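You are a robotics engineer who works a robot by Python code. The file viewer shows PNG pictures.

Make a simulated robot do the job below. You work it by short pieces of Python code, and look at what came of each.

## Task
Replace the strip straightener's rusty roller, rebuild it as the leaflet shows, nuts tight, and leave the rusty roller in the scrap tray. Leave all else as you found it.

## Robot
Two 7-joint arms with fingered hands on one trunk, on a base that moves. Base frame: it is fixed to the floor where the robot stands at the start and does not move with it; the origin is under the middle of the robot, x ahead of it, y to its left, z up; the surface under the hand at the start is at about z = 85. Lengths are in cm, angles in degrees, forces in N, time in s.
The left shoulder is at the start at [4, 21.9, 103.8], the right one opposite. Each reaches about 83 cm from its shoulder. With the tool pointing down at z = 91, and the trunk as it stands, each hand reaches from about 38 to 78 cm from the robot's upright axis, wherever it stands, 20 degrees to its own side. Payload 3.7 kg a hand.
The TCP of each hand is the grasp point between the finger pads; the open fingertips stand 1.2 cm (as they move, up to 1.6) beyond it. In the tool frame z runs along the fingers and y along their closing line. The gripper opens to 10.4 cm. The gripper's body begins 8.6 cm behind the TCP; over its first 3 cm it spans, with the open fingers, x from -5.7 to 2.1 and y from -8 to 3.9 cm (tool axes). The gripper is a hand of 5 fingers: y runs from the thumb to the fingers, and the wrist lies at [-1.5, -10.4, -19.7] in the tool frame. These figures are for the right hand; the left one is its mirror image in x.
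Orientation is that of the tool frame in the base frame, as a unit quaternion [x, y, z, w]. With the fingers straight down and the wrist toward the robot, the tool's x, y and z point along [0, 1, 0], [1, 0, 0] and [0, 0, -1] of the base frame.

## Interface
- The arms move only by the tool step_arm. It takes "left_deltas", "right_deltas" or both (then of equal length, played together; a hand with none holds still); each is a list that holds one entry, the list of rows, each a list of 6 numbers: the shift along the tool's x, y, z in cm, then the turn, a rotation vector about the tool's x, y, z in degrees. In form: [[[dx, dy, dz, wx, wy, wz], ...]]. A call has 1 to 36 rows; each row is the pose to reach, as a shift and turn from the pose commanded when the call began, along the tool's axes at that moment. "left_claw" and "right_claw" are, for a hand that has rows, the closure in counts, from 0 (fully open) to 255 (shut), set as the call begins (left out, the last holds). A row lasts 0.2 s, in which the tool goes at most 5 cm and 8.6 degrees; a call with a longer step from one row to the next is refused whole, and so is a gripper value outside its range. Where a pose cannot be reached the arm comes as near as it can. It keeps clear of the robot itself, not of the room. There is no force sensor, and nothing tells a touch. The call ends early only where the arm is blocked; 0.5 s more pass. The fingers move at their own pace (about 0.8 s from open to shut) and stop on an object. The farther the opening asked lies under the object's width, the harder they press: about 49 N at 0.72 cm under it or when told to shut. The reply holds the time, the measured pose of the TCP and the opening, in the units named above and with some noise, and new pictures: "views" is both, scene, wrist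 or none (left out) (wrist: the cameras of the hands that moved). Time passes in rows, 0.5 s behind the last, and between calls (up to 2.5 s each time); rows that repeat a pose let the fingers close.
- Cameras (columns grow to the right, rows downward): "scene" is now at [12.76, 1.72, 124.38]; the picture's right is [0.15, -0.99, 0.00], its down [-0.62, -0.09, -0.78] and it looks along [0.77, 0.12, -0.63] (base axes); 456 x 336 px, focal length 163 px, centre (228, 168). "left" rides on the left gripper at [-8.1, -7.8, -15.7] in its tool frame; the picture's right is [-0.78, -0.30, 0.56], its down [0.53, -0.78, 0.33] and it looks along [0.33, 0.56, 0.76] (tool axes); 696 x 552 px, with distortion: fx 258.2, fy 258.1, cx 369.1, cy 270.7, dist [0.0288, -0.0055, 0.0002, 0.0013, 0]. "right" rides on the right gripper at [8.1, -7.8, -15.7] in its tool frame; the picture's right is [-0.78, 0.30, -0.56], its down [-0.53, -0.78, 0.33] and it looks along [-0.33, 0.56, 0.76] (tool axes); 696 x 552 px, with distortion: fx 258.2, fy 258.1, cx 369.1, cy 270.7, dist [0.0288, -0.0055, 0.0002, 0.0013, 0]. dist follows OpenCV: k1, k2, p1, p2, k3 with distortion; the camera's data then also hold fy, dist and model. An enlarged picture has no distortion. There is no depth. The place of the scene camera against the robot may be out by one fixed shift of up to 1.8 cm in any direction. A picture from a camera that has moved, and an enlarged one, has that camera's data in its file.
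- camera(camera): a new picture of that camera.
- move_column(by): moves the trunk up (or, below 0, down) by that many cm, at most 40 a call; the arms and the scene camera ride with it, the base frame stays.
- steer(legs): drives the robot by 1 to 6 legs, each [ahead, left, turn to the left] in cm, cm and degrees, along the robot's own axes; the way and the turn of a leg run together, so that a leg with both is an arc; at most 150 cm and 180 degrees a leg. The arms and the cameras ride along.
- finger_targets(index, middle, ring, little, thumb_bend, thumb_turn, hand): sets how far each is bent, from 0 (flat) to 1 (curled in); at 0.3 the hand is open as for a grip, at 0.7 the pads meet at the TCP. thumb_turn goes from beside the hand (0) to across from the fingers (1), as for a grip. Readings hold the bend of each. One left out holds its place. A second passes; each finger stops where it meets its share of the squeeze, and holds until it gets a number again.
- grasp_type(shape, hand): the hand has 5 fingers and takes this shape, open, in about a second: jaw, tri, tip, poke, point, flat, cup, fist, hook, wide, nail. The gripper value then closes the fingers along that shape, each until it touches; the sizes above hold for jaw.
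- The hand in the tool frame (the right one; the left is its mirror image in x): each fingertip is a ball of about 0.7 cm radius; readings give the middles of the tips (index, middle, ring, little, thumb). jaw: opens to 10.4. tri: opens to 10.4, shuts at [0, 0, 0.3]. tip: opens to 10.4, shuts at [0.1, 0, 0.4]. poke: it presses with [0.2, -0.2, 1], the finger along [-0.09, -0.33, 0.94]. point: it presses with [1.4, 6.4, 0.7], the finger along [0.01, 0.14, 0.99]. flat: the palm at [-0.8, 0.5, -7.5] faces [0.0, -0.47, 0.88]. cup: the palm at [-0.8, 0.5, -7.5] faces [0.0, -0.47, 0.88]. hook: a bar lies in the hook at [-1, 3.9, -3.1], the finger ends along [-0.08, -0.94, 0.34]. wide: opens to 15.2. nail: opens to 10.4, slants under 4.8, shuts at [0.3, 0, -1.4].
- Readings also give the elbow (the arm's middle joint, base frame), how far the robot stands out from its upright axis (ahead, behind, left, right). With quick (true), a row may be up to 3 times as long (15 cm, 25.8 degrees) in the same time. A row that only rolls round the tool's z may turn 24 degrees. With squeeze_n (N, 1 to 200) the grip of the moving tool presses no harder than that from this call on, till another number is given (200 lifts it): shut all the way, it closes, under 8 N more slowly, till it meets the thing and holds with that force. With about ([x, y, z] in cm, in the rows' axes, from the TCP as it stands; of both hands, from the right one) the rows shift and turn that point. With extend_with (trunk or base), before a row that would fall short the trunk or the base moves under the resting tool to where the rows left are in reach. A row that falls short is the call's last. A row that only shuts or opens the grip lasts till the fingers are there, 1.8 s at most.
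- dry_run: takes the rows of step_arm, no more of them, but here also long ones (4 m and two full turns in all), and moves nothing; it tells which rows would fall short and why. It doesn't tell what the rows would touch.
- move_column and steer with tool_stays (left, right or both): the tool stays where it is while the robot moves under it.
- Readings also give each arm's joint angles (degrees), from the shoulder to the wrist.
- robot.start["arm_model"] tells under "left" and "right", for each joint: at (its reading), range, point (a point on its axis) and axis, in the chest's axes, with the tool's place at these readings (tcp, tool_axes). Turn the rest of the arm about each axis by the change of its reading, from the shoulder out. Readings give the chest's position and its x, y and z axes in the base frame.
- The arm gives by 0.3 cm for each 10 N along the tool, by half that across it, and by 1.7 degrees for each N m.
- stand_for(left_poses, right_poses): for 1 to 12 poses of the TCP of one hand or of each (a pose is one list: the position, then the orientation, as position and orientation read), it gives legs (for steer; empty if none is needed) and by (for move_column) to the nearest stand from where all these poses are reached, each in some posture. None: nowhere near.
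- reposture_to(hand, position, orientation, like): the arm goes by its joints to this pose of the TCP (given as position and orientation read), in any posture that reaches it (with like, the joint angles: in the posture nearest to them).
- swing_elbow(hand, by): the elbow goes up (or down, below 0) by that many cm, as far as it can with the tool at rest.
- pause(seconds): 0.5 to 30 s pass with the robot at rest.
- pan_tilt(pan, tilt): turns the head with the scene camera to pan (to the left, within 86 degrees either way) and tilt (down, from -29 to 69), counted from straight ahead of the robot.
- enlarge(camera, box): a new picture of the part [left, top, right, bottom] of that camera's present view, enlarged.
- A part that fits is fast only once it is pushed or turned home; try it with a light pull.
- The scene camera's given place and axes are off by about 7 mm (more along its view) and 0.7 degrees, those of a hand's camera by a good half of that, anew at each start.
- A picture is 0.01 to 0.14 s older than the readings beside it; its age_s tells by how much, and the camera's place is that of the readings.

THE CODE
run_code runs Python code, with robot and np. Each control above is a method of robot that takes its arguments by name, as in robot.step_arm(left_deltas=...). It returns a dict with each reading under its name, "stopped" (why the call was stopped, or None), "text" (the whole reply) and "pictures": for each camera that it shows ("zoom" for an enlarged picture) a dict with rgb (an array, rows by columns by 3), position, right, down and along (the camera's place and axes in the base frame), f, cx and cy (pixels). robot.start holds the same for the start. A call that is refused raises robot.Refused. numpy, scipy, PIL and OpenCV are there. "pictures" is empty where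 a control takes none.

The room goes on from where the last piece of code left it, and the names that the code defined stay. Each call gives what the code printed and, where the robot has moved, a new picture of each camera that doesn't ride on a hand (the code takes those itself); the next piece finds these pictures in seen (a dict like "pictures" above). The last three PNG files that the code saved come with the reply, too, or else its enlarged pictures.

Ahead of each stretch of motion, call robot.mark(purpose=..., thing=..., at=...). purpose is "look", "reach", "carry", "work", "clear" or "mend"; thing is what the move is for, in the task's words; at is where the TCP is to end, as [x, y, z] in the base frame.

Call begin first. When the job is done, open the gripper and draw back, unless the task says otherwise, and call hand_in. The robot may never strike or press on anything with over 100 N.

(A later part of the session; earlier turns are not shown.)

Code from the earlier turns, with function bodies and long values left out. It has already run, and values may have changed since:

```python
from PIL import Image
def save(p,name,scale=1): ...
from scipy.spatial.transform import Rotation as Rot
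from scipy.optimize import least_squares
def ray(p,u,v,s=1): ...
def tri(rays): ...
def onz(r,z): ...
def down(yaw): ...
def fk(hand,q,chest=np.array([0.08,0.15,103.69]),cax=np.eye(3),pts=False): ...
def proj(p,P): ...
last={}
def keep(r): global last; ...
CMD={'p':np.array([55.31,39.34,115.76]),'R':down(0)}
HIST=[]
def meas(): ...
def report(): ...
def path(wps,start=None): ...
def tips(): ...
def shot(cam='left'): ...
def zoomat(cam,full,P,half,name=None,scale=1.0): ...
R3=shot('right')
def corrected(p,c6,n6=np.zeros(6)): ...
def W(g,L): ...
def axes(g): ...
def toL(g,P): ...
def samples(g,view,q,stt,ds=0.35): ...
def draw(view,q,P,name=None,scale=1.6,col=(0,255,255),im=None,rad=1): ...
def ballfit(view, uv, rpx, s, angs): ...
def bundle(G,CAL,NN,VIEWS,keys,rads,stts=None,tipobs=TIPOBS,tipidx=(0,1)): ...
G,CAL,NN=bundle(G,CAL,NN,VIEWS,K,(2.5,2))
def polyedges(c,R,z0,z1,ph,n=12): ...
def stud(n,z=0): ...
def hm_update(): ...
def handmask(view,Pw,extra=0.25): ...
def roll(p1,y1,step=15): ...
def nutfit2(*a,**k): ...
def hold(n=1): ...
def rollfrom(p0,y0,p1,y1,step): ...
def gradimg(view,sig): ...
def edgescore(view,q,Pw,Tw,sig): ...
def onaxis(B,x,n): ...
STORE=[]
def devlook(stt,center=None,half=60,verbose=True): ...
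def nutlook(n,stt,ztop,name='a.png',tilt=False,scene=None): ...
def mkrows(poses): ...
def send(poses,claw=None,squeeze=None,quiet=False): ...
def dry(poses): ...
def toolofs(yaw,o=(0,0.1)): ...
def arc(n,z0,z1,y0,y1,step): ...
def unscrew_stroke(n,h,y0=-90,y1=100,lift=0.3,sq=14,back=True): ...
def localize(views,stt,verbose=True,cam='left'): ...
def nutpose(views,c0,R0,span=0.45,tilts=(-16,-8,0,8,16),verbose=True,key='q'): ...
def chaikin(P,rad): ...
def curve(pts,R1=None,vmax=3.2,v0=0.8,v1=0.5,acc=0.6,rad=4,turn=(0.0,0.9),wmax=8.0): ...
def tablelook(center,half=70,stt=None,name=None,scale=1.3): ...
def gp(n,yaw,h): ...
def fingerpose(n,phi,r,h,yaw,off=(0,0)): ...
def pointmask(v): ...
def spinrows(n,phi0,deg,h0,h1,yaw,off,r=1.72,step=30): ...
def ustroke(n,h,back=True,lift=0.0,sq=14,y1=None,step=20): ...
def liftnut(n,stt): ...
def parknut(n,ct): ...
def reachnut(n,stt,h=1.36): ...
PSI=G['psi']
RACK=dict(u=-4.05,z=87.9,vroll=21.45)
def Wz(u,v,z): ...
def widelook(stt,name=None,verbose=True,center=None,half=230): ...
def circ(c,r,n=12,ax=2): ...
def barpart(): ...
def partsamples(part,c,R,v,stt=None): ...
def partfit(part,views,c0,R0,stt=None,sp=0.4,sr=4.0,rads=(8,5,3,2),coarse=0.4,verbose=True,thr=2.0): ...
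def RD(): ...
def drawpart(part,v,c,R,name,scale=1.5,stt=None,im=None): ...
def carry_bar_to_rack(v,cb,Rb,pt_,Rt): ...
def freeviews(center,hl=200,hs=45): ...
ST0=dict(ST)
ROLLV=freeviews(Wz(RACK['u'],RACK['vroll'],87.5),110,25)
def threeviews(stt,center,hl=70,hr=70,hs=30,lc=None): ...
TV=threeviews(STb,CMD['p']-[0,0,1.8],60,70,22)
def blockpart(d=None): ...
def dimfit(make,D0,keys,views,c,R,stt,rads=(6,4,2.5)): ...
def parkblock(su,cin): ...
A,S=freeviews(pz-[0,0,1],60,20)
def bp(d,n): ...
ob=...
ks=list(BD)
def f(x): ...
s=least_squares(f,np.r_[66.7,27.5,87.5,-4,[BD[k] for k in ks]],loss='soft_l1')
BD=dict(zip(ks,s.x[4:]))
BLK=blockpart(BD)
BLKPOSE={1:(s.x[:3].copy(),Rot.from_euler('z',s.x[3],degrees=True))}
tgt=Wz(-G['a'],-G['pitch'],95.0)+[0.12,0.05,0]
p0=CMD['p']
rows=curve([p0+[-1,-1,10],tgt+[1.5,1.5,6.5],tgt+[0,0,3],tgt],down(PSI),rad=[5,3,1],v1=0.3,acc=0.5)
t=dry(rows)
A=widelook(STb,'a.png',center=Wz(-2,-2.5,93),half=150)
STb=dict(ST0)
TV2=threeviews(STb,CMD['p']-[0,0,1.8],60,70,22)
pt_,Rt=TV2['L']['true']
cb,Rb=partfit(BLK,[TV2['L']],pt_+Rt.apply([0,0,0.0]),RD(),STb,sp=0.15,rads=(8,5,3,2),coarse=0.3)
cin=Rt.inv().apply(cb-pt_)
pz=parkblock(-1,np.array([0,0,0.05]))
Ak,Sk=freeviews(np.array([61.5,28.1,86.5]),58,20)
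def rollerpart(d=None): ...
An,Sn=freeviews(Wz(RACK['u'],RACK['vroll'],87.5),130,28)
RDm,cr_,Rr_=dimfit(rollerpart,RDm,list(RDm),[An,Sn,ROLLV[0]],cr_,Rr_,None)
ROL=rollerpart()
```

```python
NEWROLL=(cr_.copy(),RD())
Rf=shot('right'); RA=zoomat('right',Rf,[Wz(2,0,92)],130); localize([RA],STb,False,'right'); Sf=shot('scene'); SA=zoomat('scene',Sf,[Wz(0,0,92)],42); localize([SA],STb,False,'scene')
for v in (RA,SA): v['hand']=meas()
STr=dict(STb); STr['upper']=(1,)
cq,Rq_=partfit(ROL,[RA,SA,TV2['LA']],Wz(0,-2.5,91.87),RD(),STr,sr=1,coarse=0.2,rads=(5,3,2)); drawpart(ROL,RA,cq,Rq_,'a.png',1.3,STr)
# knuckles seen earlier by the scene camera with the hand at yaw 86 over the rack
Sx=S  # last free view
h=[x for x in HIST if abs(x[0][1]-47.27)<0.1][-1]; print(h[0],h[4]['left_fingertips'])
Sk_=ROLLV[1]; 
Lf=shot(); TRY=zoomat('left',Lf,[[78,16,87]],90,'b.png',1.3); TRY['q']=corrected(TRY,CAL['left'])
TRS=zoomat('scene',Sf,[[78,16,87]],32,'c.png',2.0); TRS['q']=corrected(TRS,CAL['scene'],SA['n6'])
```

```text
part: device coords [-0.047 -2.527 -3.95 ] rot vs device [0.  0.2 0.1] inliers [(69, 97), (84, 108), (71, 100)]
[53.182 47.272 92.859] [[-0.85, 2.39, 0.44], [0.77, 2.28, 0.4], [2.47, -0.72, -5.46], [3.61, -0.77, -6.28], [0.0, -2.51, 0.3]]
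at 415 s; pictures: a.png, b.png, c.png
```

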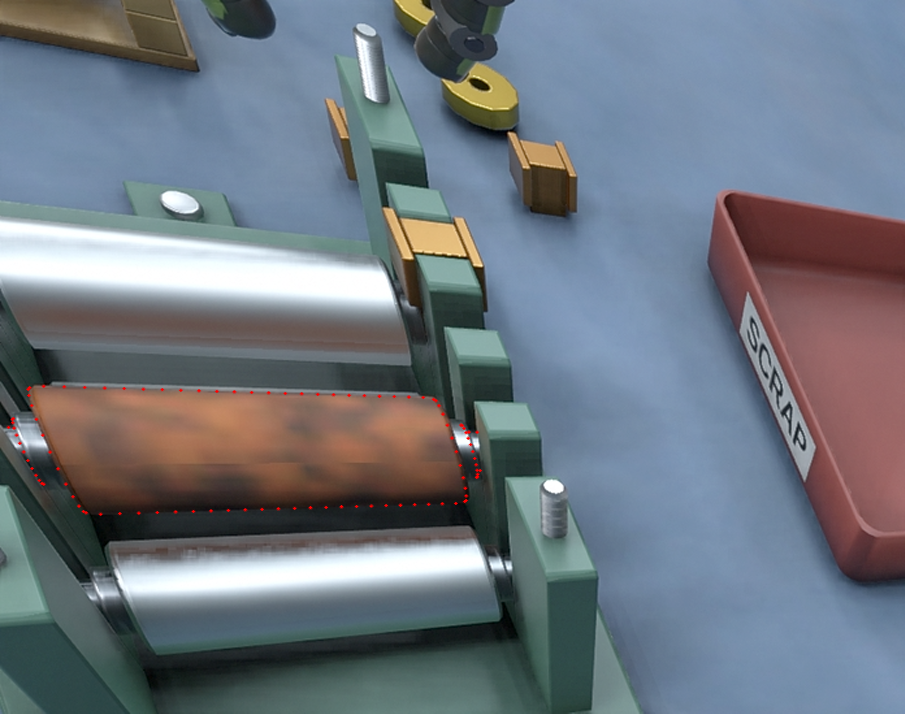

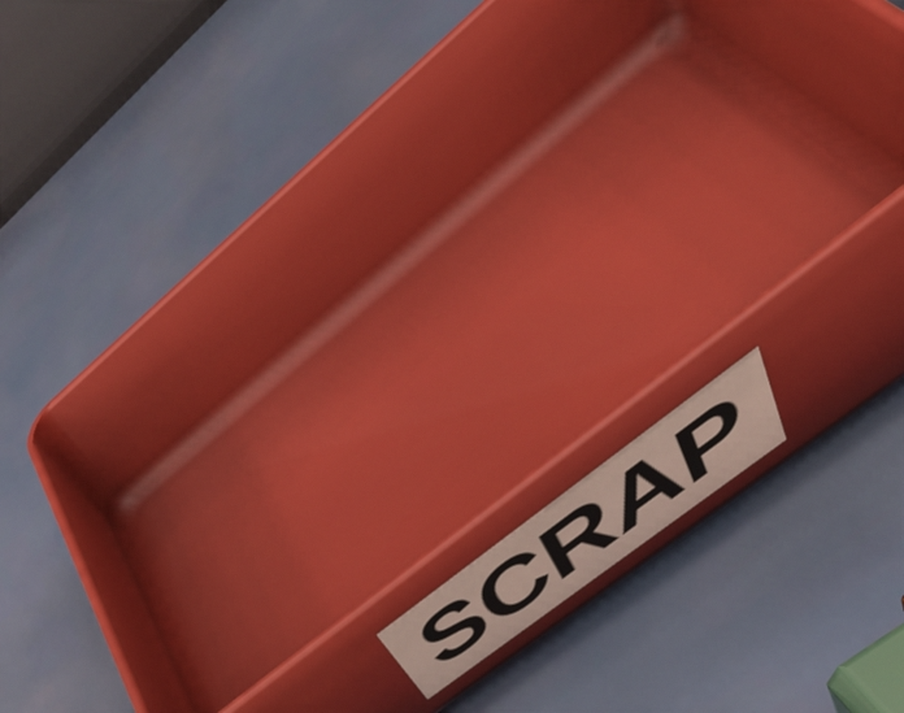

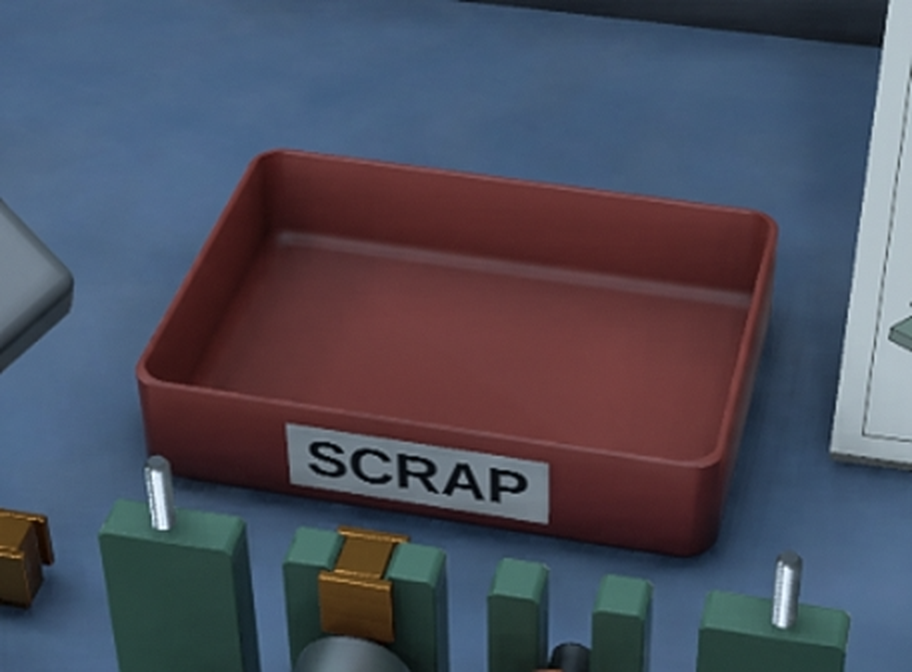

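```python
for nm,a,b in [('rim far left',(262,152),(38,420)),('label top left',(286,423),(377,634)),('label top right',(550,464),(758,346)),('label bottom right',(549,524),(787,440)),('floor far left',(280,238),(122,508)),('floor far right',(755,300),(678,28))]:
    X,e=tri([ray(TRS['q'],*a,2.0),ray(TRY['q'],*b,1.3)]); print(nm,X,e)
for uv in [(262,152),(775,216),(718,463),(138,378)]: X=onz(ray(TRS['q'],*uv,2.0),88.8); print(X,toL(G,X)[0])
p,R=h[0],h[1]
for nm,uv,xs in [('little PIP',(157,222),(4.2,4.7,5.2)),('little DIP',(227,207),(4.0,4.5)),('ring PIP?',(160,232),(2.7,3.3))]:
    o,d=ray(S['q'],*uv,1.6); o=R.inv().apply(o-p); d=R.inv().apply(d); print(nm,[(o+d*(x-o[0])/d[0]).round(2) for x in xs])
im=draw(S,S['q'],p+R.apply(np.array(h[4]['left_fingertips'])),None,3.0,rad=4); Image.fromarray(im[150:650,100:900]).save('a.png')
# the middle finger's knuckle, seen by the right camera in the pinch
v=TV['RA']; p2,R2_=v['hand']
for nm,uv,xs in [('middle PIP/DIP a',(516,112),(0.2,)),('b',(655,180),(0.2,)),('index PIP',(755,240),(-0.8,)),('index DIP',(703,313),(-0.7,)),('thumb IP',(395,245),(-0.8,))]:
    o,d=ray(v['q'],*uv,1.5); o=R2_.inv().apply(o-p2); d=R2_.inv().apply(d); print(nm,[(o+d*(x-o[0])/d[0]).round(2) for x in xs])
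```

```text
rim far left [82.962 23.709 90.005] [0.11, 0.11]
label top left [71.498 20.45  88.454] [0.03, 0.03]
label top right [71.023 12.481 88.29 ] [0.04, 0.04]
label bottom right [70.966 12.49  85.929] [0.05, 0.05]
floor far left [84.379 23.773 85.533] [0.0, 0.0]
floor far right [82.862  7.145 85.751] [0.09, 0.09]
[84.837 24.297 88.8  ] [29.224 13.046 -7.192]
[83.656  6.737 88.8  ] [29.271 -4.553 -7.192]
[71.273  7.623 88.8  ] [16.856 -4.533 -7.192]
[72.527 25.218 88.8  ] [16.88  13.106 -7.192]
little PIP [array([  4.2 , -26.35, -14.69]), array([  4.7 , -26.7 , -15.21]), array([  5.2 , -27.04, -15.74])]
little DIP [array([  4.  , -27.3 , -14.97]), array([  4.5 , -27.62, -15.48])]
ring PIP? [array([  2.7 , -25.34, -12.93]), array([  3.3 , -25.75, -13.56])]
middle PIP/DIP a [array([ 0.2 , -0.58, -3.76])]
b [array([ 0.2 ,  1.59, -2.86])]
index PIP [array([-0.8 ,  3.11, -2.67])]
index DIP [array([-0.7 ,  2.25, -0.43])]
thumb IP [array([-0.8, -2.8, -1.3])]
at 415 s; pictures: a.png
```

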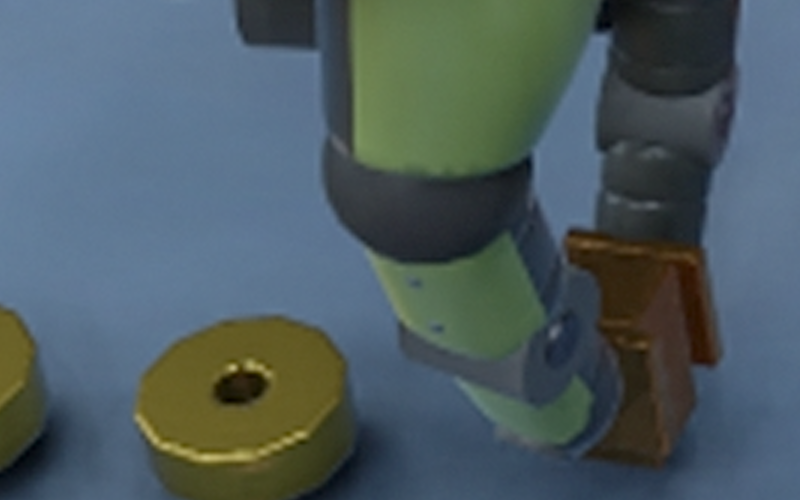

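```python
RROL=down(PSI+90)*Rot.from_euler('x',-8,degrees=True); CIN_R=np.array([0,0.3,0.38])
cR=Wz(-0.03,-2.5,92.04); gR=cR-RROL.apply(CIN_R)
robot.mark(purpose='reach',thing='rusty roller',at=[float(v) for v in gR])
r=keep(robot.grasp_type(shape='tri',hand='left')); p0=CMD['p']
rows=curve([p0+[-0.5,-0.5,11],gR+[0.5,2,10],gR+[0.1,0.1,3.4]],RROL,rad=[5,3],v1=0.5,turn=(0.15,0.85)); t=dry(rows+[(gR,RROL)]); print(len(rows),t); assert t.startswith('every')
send(rows,claw=152); print(tips())
TV=threeviews(STb,cR+[0,0,2],90,90,32); pt_,Rt=TV['L']['true']; print('offset from plan',pt_-gR,'finger balls (device)',toL(G,pt_+Rt.apply(tips()[[0,1,4]])))
save(TV['L'],'a.png',1.2); save(TV['S'],'b.png',2.0); save(TV['R'],'c.png',1.1)
```

```text
18 every row is in reach
t=421.1 cmd [54.65 10.58 95.77] yaw 86.0 | meas-cmd [-0.22 -0.11 -0.07] [0.15 0.04 0.1 ] | open 4.05 | q [110, -2, -116, 82, 100, -111, 159] chest z 113.62
[[-0.91  2.81  0.39]
 [ 0.89  2.81  0.4 ]
 [ 2.49 -0.72 -5.52]
 [ 3.61 -0.92 -6.15]
 [-0.03 -2.9   0.29]]
true TCP [54.32 10.41 95.78] true-cmd [-0.32 -0.17  0.01] [-0.02 -0.01  0.15] inliers 350 of 560
quality (350, 560) (27, 28) (634, 822)
offset from plan [-0.222 -0.072  3.406] finger balls (device) [[ 0.655 -0.098 -0.207]
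 [-1.145 -0.101 -0.217]
 [-0.209 -5.769 -0.901]]
at 421 s; pictures: scene, a.png, b.png, c.png
```

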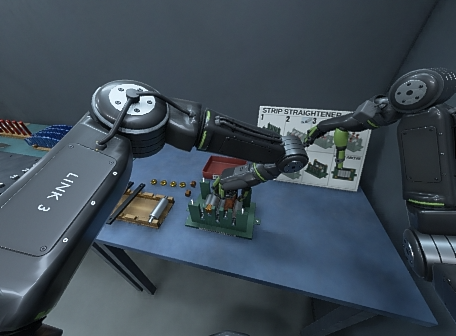

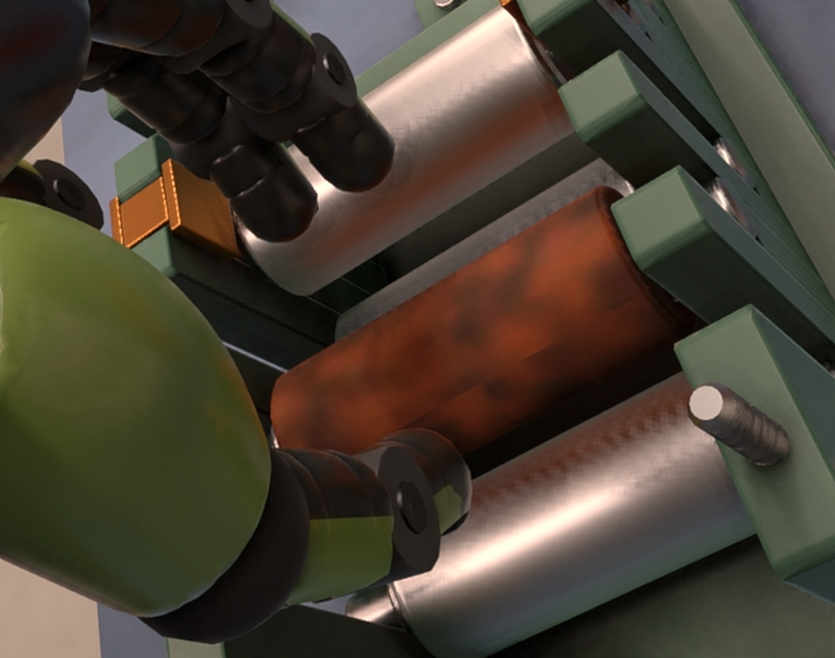

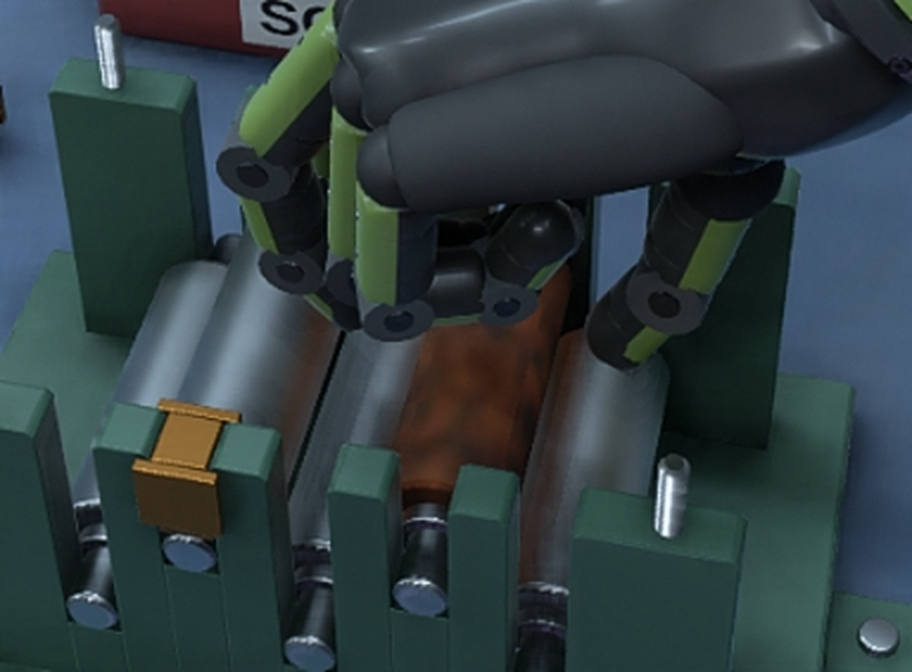

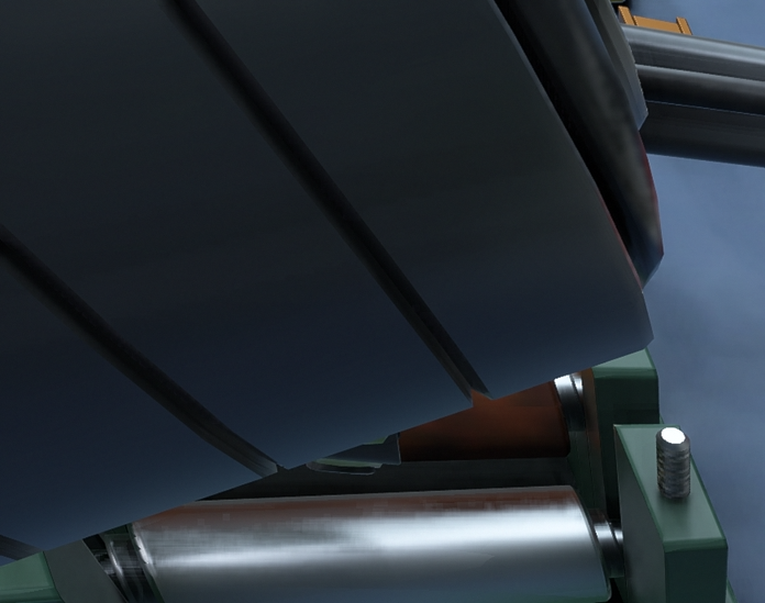

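```python
for nm,uv,xs in [('little PIP',(397,321),(4.3,4.8)),('little DIP',(508,307),(4.2,4.6)),('ring PIP',(340,285),(3.0,3.4))]:
    o,d=ray(TV['S']['q'],*uv,2.0); ot=Rt.inv().apply(o-pt_); dt=Rt.inv().apply(d); print(nm,[((ot+dt*(x-ot[0])/dt[0]).round(2),toL(G,o+d*(x-ot[0])/dt[0]-[0,0,3.4])[0].round(2)) for x in xs])
_,_,P,_=fk('left',last['left_joint angles'],np.array(last['chest position']),pts=True); print(P[5],np.linalg.norm(P[5]-R3['position']))
```

```text
little PIP [(array([ 4.3 ,  1.47, -3.45]), array([-4.55, -1.98,  0.01])), (array([ 4.8 ,  1.41, -4.07]), array([-5.05, -2.11,  0.61]))]
little DIP [(array([ 4.2 , -0.54, -4.56]), array([-4.44, -4.12,  0.82])), (array([ 4.6 , -0.56, -5.03]), array([-4.84, -4.2 ,  1.29]))]
ring PIP [(array([ 3.  ,  2.85, -2.48]), array([-3.25, -0.47, -0.76])), (array([ 3.4 ,  2.79, -2.96]), array([-3.65, -0.59, -0.29]))]
[ 51.755  -2.664 114.079] 12.898676454481281
at 421 s; pictures: none, as the robot has not moved
```

```python
g1=gR+[0.22,0.15,0.02]
send(path([(g1+[0,0,1.0],RROL,0.8),(g1,RROL,0.35)]))
A=widelook(STb,None,center=Wz(1,-2.5,92),half=190); pt_,Rt=A['true']; print('roller in tool',Rt.inv().apply(cR-pt_),'balls',toL(G,pt_+Rt.apply(tips()[[0,1,4]])))
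send(hold(1),claw=255,squeeze=22); print(tips()[[0,1,4]].tolist())
TV=threeviews(STb,cR+[0,0,1],90,90,32); pt_,Rt=TV['L']['true']; print('roller in tool',Rt.inv().apply(cR-pt_))
save(TV['L'],'a.png',1.2); save(TV['S'],'b.png',2.0)
```

```text
t=422.6 cmd [54.77 10.63 92.39] yaw 86.0 | meas-cmd [-0.04 -0.18  0.14] [0.15 0.04 0.1 ] | open 4.05 | q [106, -2, -117, 80, 97, -110, 160] chest z 113.8
true TCP [54.71 10.52 92.52] true-cmd [-0.06 -0.11  0.13] [ 0.17 -0.01  0.16] inliers 247 of 387
roller in tool [0.159 0.225 0.521] balls [[ 1.032  0.043 -3.454]
 [-0.768  0.039 -3.464]
 [ 0.168 -5.626 -4.167]]
t=424.1 cmd [54.77 10.63 92.39] yaw 86.0 | meas-cmd [-0.1  -0.01 -0.  ] [0.15 0.04 0.1 ] | open 2.14 | q [106, -2, -117, 81, 96, -110, 161] chest z 113.7
[[-0.89, 1.83, 0.42], [0.79, 1.89, 0.43], [0.03, -1.92, 0.25]]
true TCP [54.59 10.62 92.41] true-cmd [-0.18 -0.01  0.01] [0.13 0.12 0.13] inliers 339 of 491
code49:4: RuntimeWarning: Mean of empty slice.
  d=Pw.mean(0)-q0['position']; d/=np.linalg.norm(d); e1=np.cross(d,[0,0,1]); e1/=np.linalg.norm(e1); e2=np.cross(d,e1); cand=[]
numpy/_core/_methods.py:136: RuntimeWarning: invalid value encountered in divide
  ret = um.true_divide(
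Traceback (most recent call last):
  File "code92", line 6, in <module>
    TV=threeviews(STb,cR+[0,0,1],90,90,32); pt_,Rt=TV['L']['true']; print('roller in tool',Rt.inv().apply(cR-pt_))
  File "code80", line 14, in threeviews
    localize([RA,RB],stt,False,'right'); localize([SA,SB],stt,False,'scene'); print('quality',A['qual'],RA['qual'],SA['qual'])
    ~~~~~~~~^^^^^^^^^^^^^^^^^^^^^^^^^^^
  File "code49", line 23, in localize
    res=[icp(np.r_[s,0,0,0],views[:1],(6,4,3,2)) for s in starts+[np.zeros(3)]]
         ~~~^^^^^^^^^^^^^^^^^^^^^^^^^^^^^^^^^^^^
  File "code49", line 21, in icp
    n6=least_squares(f,n6).x
       ~~~~~~~~~~~~~^^^^^^
ValueError: Initial guess is outside of provided bounds
at 424 s; pictures: scene, 627_zoom.png, 629_zoom.png, 630_zoom.png
```

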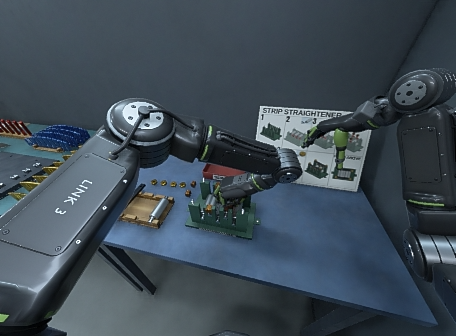

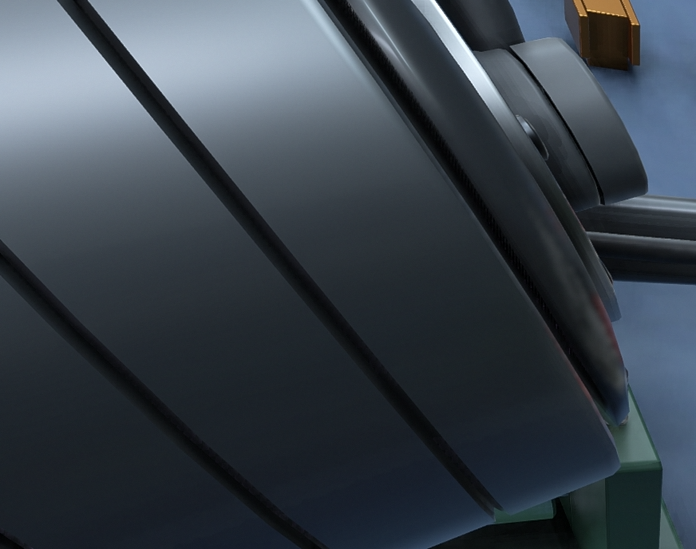

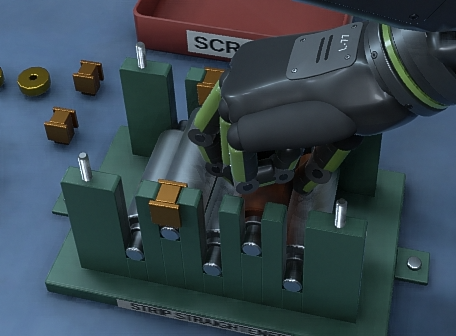

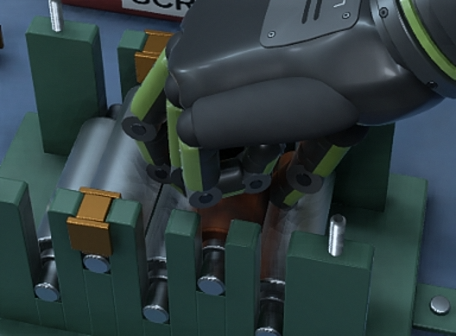

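```python
def threeviews(stt,center,hl=70,hr=70,hs=30,lc=None,right=True,hla=200):
    Lf=shot(); A=zoomat('left',Lf,[Wz(0,0,93) if lc is None else lc],hla); B=zoomat('left',Lf,[center],hl); A['stt']=B['stt']=stt; hand=localize([A,B],stt); STORE.append((A,B)); out=dict(L=B,LA=A)
    Sf=shot('scene'); SA=zoomat('scene',Sf,[Wz(0,0,92)],45); SB=zoomat('scene',Sf,[center],hs); SA['cmd']=SB['cmd']=hand; localize([SA,SB],stt,False,'scene'); out.update(S=SB,SA=SA)
    if right:
        Rf=shot('right'); RA=zoomat('right',Rf,[Wz(2,0,92)],130); RB=zoomat('right',Rf,[center],hr); RA['cmd']=RB['cmd']=hand
        try: localize([RA,RB],stt,False,'right'); out.update(R=RB,RA=RA)
        except Exception as e: print('right camera covered')
    print('quality',{k:v['qual'] for k,v in out.items() if k.endswith('A')})
    for v in out.values(): v['hand']=v['true']=hand
    return out
robot.mark(purpose='carry',thing='rusty roller',at=[77.5,16,87.3])
send(path([(CMD['p']+[0,0,3.2],RROL,0.55),(CMD['p']+[0,0,5.0],RROL,0.9)])); print(tips()[[0,1,4]].tolist())
CUR=STr
TV=threeviews(STr,cR+[0,0,4.5],130,90,34,right=False); pt_,Rt=TV['L']['true']
cq,Rq_=partfit(ROL,[TV['L'],TV['S']],pt_+Rt.apply([0,0.1,0.4]),RD(),STr,sr=3); print('in tool',Rt.inv().apply(cq-pt_))
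drawpart(ROL,TV['L'],cq,Rq_,'a.png',1.3,STr); drawpart(ROL,TV['S'],cq,Rq_,'b.png',2.0,STr);
```

```text
t=426.2 cmd [54.77 10.63 97.39] yaw 86.0 | meas-cmd [-0.09  0.12  0.12] [ 0.15  0.05 -0.02] | open 1.99 | q [113, -1, -116, 82, 101, -112, 158] chest z 113.59
[[-0.92, 1.78, 0.43], [0.79, 1.89, 0.43], [0.07, -1.94, 0.27]]
true TCP [54.68 10.79 97.59] true-cmd [-0.09  0.16  0.2 ] [ 0.16 -0.    0.03] inliers 456 of 731
quality {'LA': (456, 731), 'SA': (707, 899)}
part: device coords [-0.096 -2.57   0.826] rot vs device [ 0.01 -0.08 -0.96] inliers [(54, 86), (52, 93)]
in tool [ 0.178 -0.145  0.764]
at 426 s; pictures: scene, a.png, b.png
```

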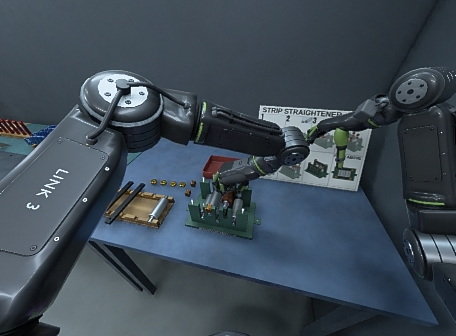

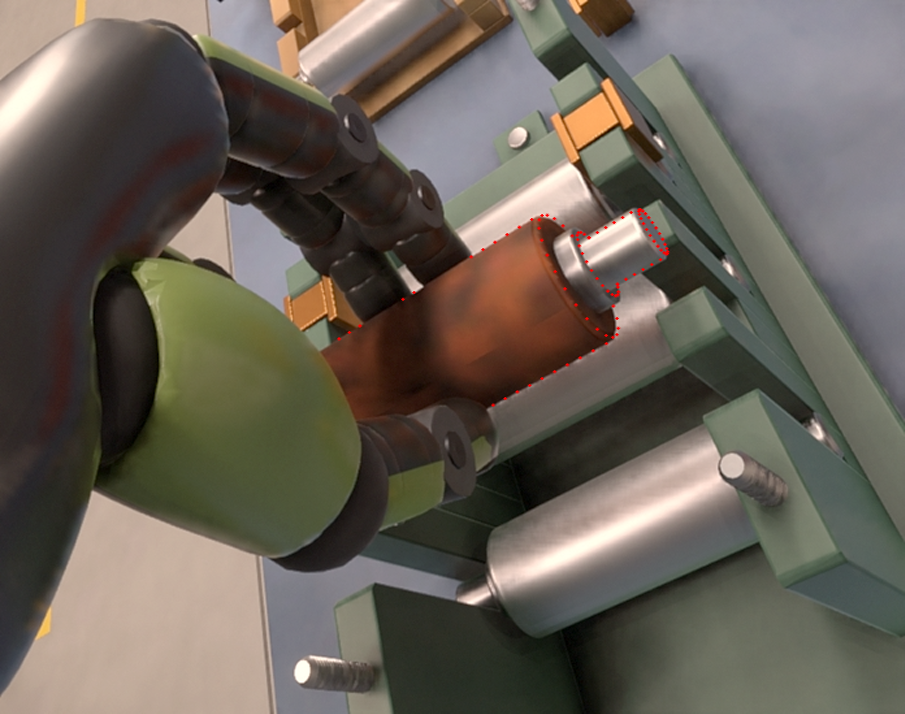

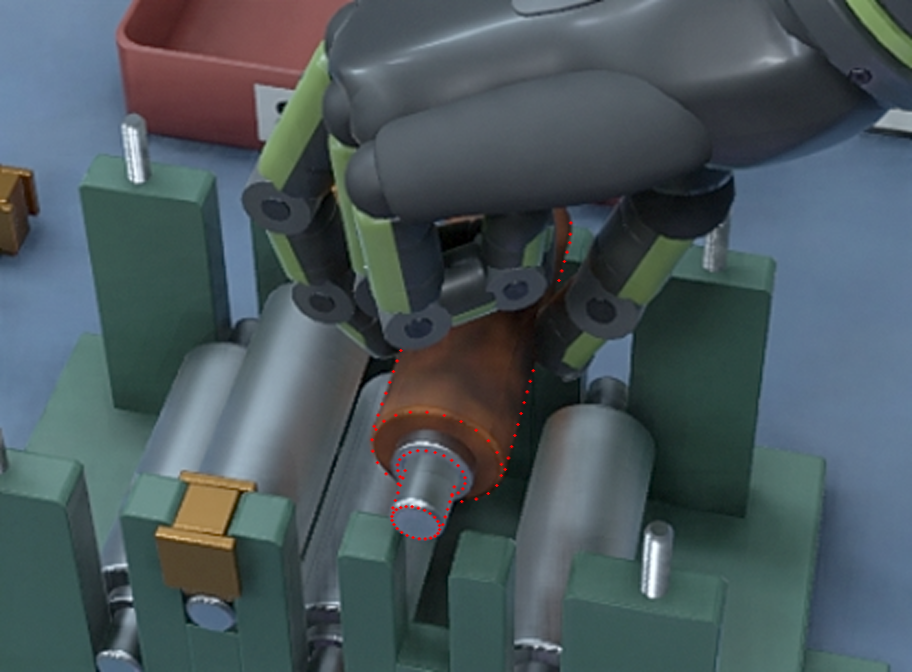

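```python
RT=down(PSI)*Rot.from_euler('x',-8,degrees=True); pT=np.array([77.3,15.9,87.6]); p0=CMD['p']
rows=curve([p0+[0.5,1.5,4],[72,15.5,101.5],pT+[0,0,8],pT],RT,rad=[2,5,3],vmax=2.4,v1=0.3,acc=0.4,turn=(0.1,0.72)); t=dry(rows); print(len(rows),t); assert t.startswith('every')
send(rows); print(tips()[[0,1,4]].tolist())
Lf=shot(); zoomat('left',Lf,[pT],130,'a.png',1.2); zoomat('scene',shot('scene'),[pT],32,'b.png',1.8);
```

```text
21 every row is in reach
t=430.9 cmd [77.3 15.9 87.6] yaw -4.0 | meas-cmd [-0.1   0.01  0.  ] [ 0.12  0.04 -0.05] | open 1.99 | q [96, 20, -119, 67, 63, -39, 66] chest z 113.74
[[-0.92, 1.78, 0.43], [0.74, 1.78, 0.47], [-0.11, -2.04, 0.33]]
at 431 s; pictures: scene, a.png, b.png
```

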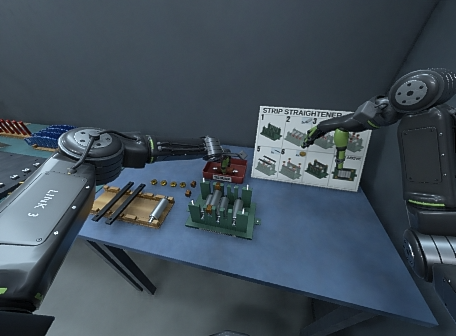

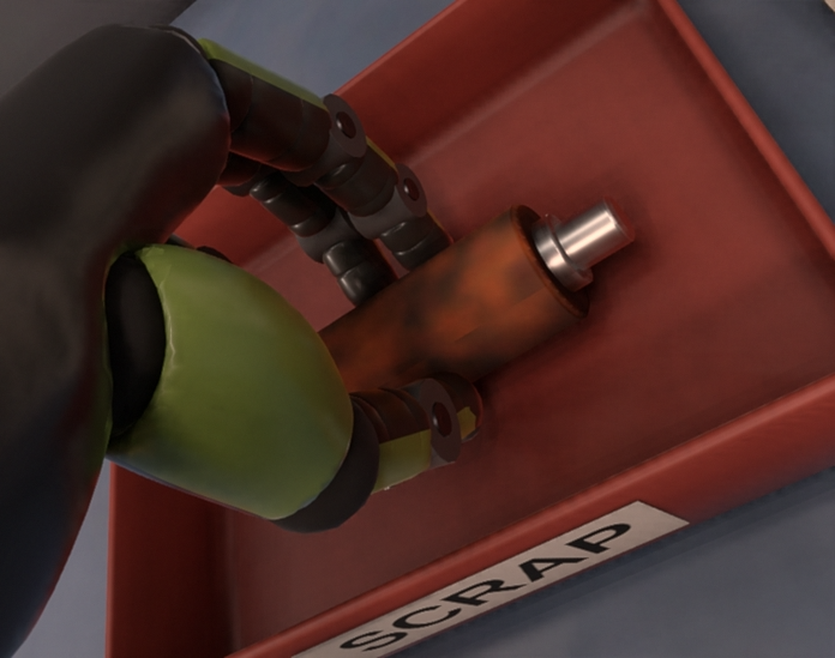

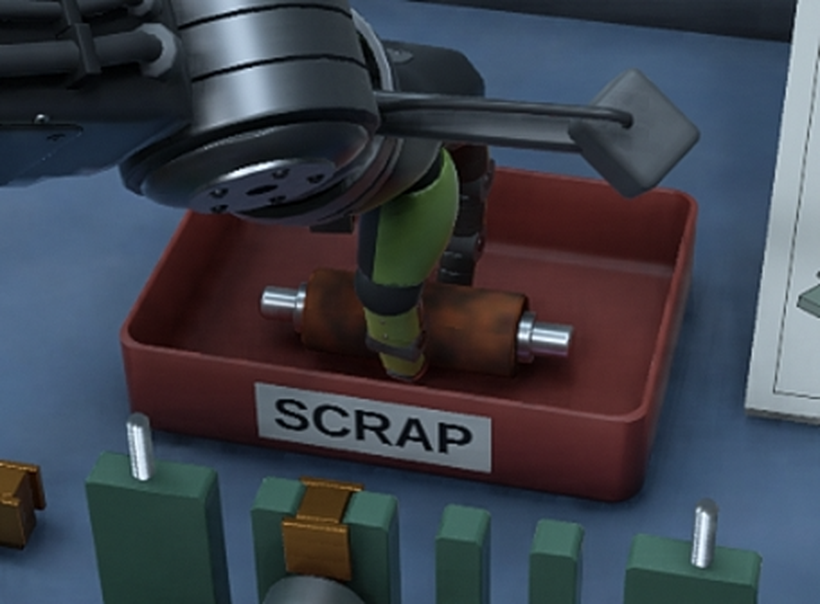

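```python
send([(pT-[0,0,0.15],RT)],quiet=True)
robot.mark(purpose='clear',thing='rusty roller',at=[77.3,15.9,92])
send(hold(1)+path([(pT+[0,0,1.2],RT,0.7),(pT+[0,0,4.4],RT,1.6)]),claw=150)
zoomat('scene',shot('scene'),[pT],32,'c.png',1.5)
cN=NEWROLL[0]; gN=cN-RROL.apply([0,0,0.25])+[0.15,0.08,0]; p0=CMD['p']
rows=curve([p0+[-1,1,10],gN+[2,-1,13],gN+[0,0,5],gN],RROL,rad=[5,5,2],v1=0.35,acc=0.5,turn=(0.15,0.8)); t=dry(rows); print(len(rows),t); assert t.startswith('every')
robot.mark(purpose='reach',thing='new roller',at=[float(v) for v in gN])
send(rows,claw=145)
A,S=freeviews(cN,130,30); c_,R_=partfit(ROL,[A,S],cN,RD(),None,sr=1,coarse=0.3); p,R=meas(); print('roller in tool (two cameras)',R.inv().apply(c_-p))
c_,R_=partfit(ROL,[A],cN,RD(),None,sr=1,sp=0.15,coarse=0.3); print('roller in tool (hand camera)',R.inv().apply(c_-p)); drawpart(ROL,A,c_,R_,'a.png',1.2); save(S,'b.png',1.8)
```

```text
t=434.4 cmd [77.3 15.9 92. ] yaw -4.0 | meas-cmd [-0.03 -0.36 -0.13] [ 0.12  0.04 -0.05] | open 4.19 | q [101, 20, -118, 68, 68, -42, 62] chest z 113.79
21 every row is in reach
t=439.0 cmd [52.49 35.09 87.81] yaw 86.0 | meas-cmd [-0.29 -0.09 -0.08] [-0.08  0.05 -0.02] | open 4.27 | q [110, 37, -131, 109, 77, -98, 155] chest z 113.51
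part: device coords [-4.034 21.5   -8.4  ] rot vs device [ 0.02 -0.87 -0.67] inliers [(62, 107), (48, 89)]
roller in tool (two cameras) [-0.045  0.033  0.144]
part: device coords [-4.037 21.551 -8.479] rot vs device [-0.   -1.68 -1.16] inliers [(64, 106)]
roller in tool (hand camera) [-0.042  0.073  0.23 ]
at 439 s; pictures: scene, c.png, a.png, b.png
```

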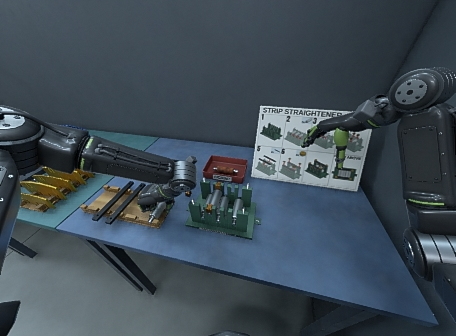

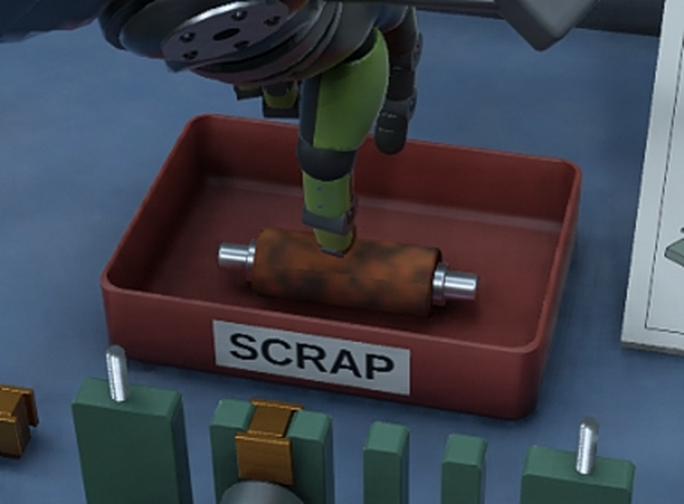

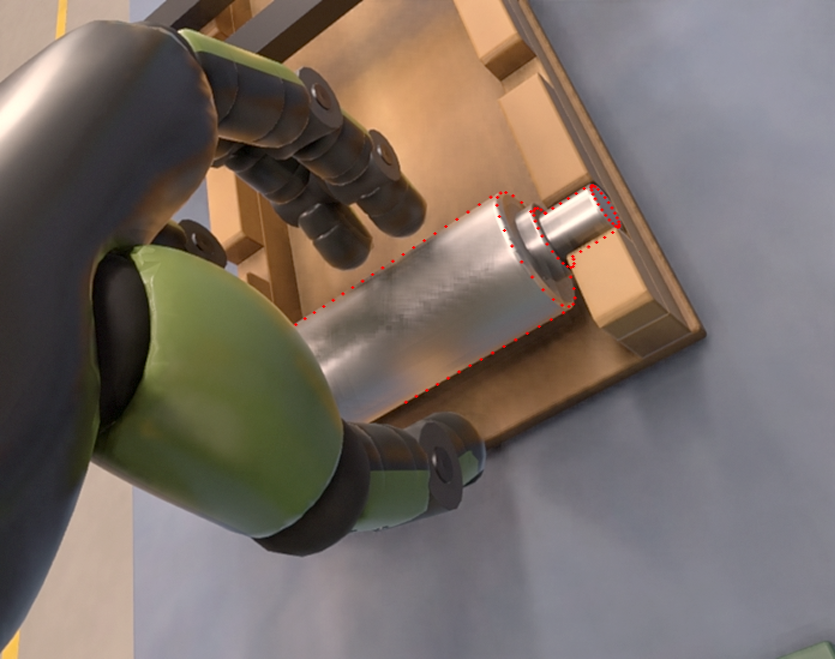

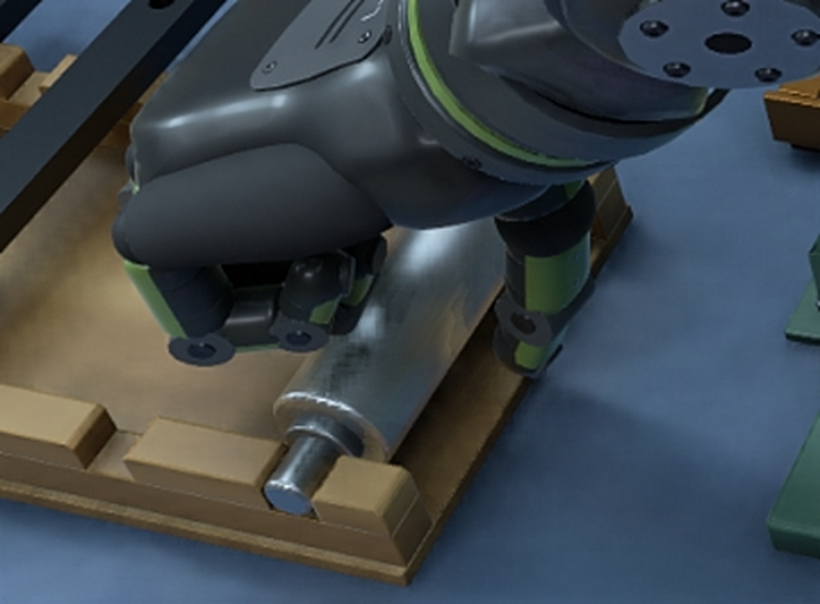

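```python
send(hold(1),claw=255,squeeze=22); print(tips()[[0,1,4]].tolist())
above=Wz(0,-2.5,96.35)-RROL.apply([-0.05,-0.05,0.4])+[0.12,0.05,0]; p0=CMD['p']
robot.mark(purpose='carry',thing='new roller',at=[float(v) for v in above-[0,0,4.3]])
rows=curve([p0+[0,0,13],above+[0,0.5,4],above],RROL,rad=[5,3],vmax=2.6,v0=0.3,v1=0.4,acc=0.4); t=dry(rows); print(len(rows),t); assert t.startswith('every')
send(rows+rows[-1:]); print(tips()[[0,1,4]].tolist())
def rollerlook(hs=34):
    TV=threeviews(STr,CMD['p']-[0,0,0.8],130,90,hs,right=False); pt_,Rt=TV['L']['true']
    Lf=shot(); E=zoomat('left',Lf,[CMD['p']+axes(G)[0]*4.5-[0,0,1.0]],58); E['q']=corrected(E,CAL['left'],TV['L']['n6']); E['hand']=(pt_,Rt); TV['E']=E
    c0=pt_+Rt.apply(CINR)
    cq,Rq_=partfit(ROL,[TV['L'],TV['S'],E],c0,RD(),STr,sr=3,coarse=0.24); print('in tool',Rt.inv().apply(cq-pt_))
    print('journal ends (device)',toL(G,cq+Rq_.apply([[-4.9,0,0],[4.9,0,0]])))
    drawpart(ROL,E,cq,Rq_,'a.png',1.3,STr,im=draw(E,E['q'],samples(G,E,E['q'],STr)[2],None,1.3)); drawpart(ROL,TV['S'],cq,Rq_,'b.png',2.0,STr,im=draw(TV['S'],TV['S']['q'],samples(G,TV['S'],TV['S']['q'],STr)[2],None,2.0))
    return TV,cq,Rq_
CINR=np.array([-0.05,-0.05,0.4]); TV,cq,Rq_=rollerlook()
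```

```text
t=440.7 cmd [52.49 35.09 87.81] yaw 86.0 | meas-cmd [-0.25 -0.13 -0.07] [-0.08  0.05 -0.02] | open 2.06 | q [110, 36, -131, 109, 77, -98, 155] chest z 113.51
[[-0.79, 1.77, 0.53], [0.98, 1.95, 0.41], [-0.02, -2.06, 0.29]]
20 every row is in reach
t=445.9 cmd [54.67 10.87 96.75] yaw 86.0 | meas-cmd [-0.15 -0.09  0.02] [ 0.04  0.17 -0.12] | open 2.03 | q [113, -2, -118, 82, 102, -110, 158] chest z 113.54
[[-0.79, 1.77, 0.53], [0.98, 1.95, 0.41], [0.11, -2.15, 0.25]]
true TCP [54.48 10.65 96.84] true-cmd [-0.19 -0.22  0.08] [-0.08  0.13 -0.06] inliers 432 of 736
quality {'LA': (432, 736), 'SA': (684, 879)}
part: device coords [-0.052 -2.696  0.549] rot vs device [-0.16  2.48 -1.1 ] inliers [(57, 90), (51, 89), (54, 79)]
in tool [-0.051 -0.052  0.29 ]
journal ends (device) [[-4.947 -2.602  0.761]
 [ 4.842 -2.791  0.338]]
at 446 s; pictures: scene, a.png, b.png
```

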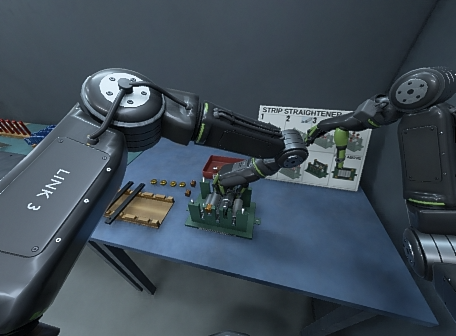

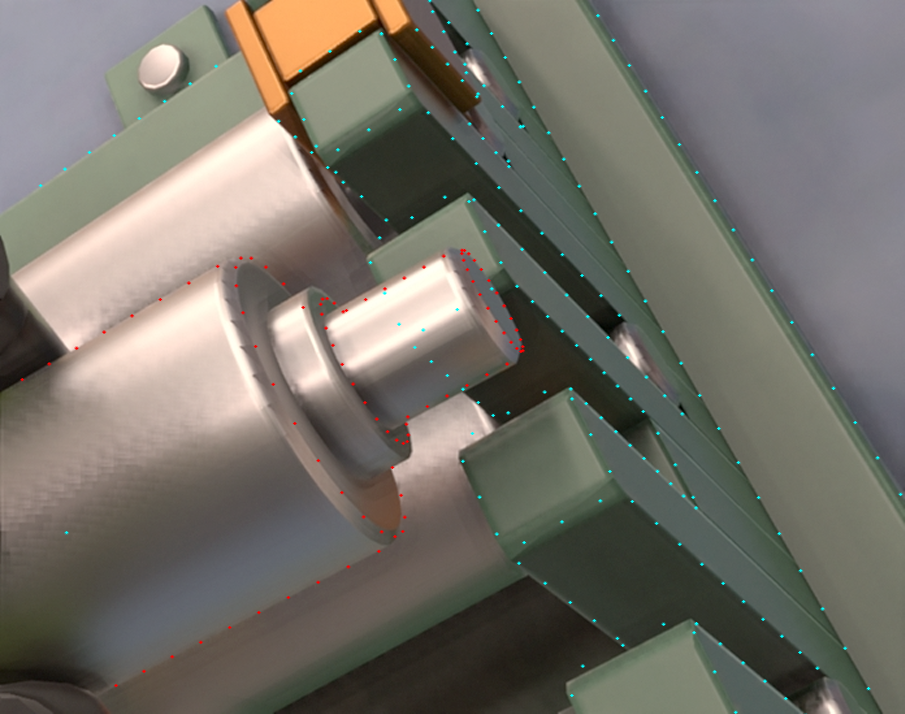

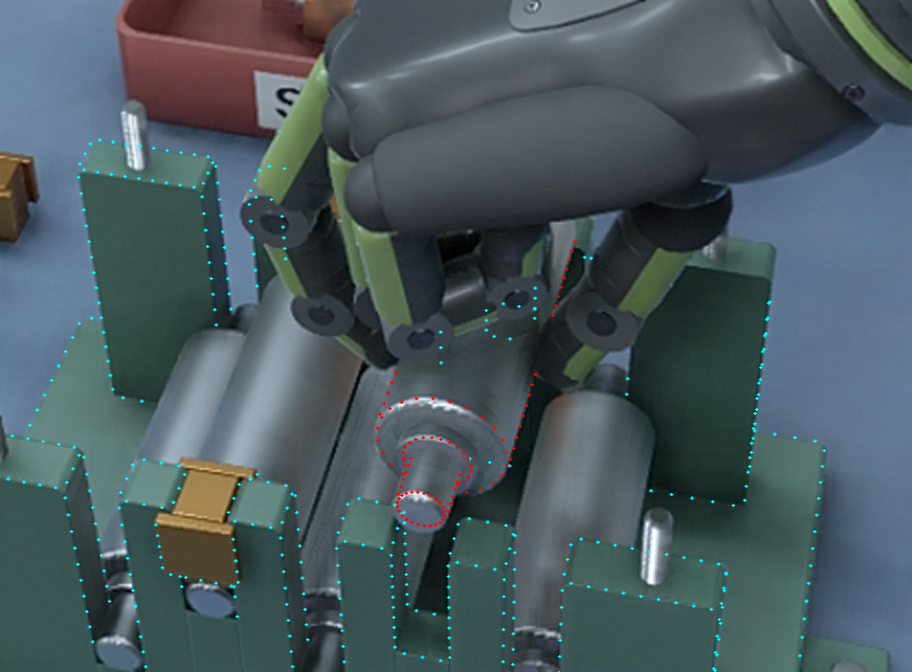

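```python
D0=dict(RDm); D0.update(cr=0.9,cl=4.2,jr=0.58,jl=5.6,rr=1.5,rl=3.8)
RD2,c2,R2_=dimfit(rollerpart,D0,list(D0),[TV['L'],TV['S'],TV['E']],cq,Rq_,STr,rads=(7,5,3,2.5)); ROL2=rollerpart(RD2); ROL2['ds']=0.1
a=drawpart(ROL2,TV['E'],c2,R2_,None,1.6,STr); Image.fromarray(a[250:720,200:800]).resize((1080,846),Image.LANCZOS).save('a.png')
Sf=shot('scene'); S2=zoomat('scene',Sf,[W(G,[-4.9,-2.6,0])[0]],16); S2['q']=corrected(S2,CAL['scene'],TV['S']['n6']); S2['hand']=TV['S']['hand']; drawpart(ROL2,S2,c2,R2_,'b.png',2.0,STr);
```

```text
{'rr': 1.498, 'rl': 3.817, 'cr': 0.941, 'cl': 4.25, 'jr': 0.585, 'jl': 5.623} [-0.115 -2.671  0.515] [-0.601  2.915 -0.84 ]
at 446 s; pictures: a.png, b.png
```

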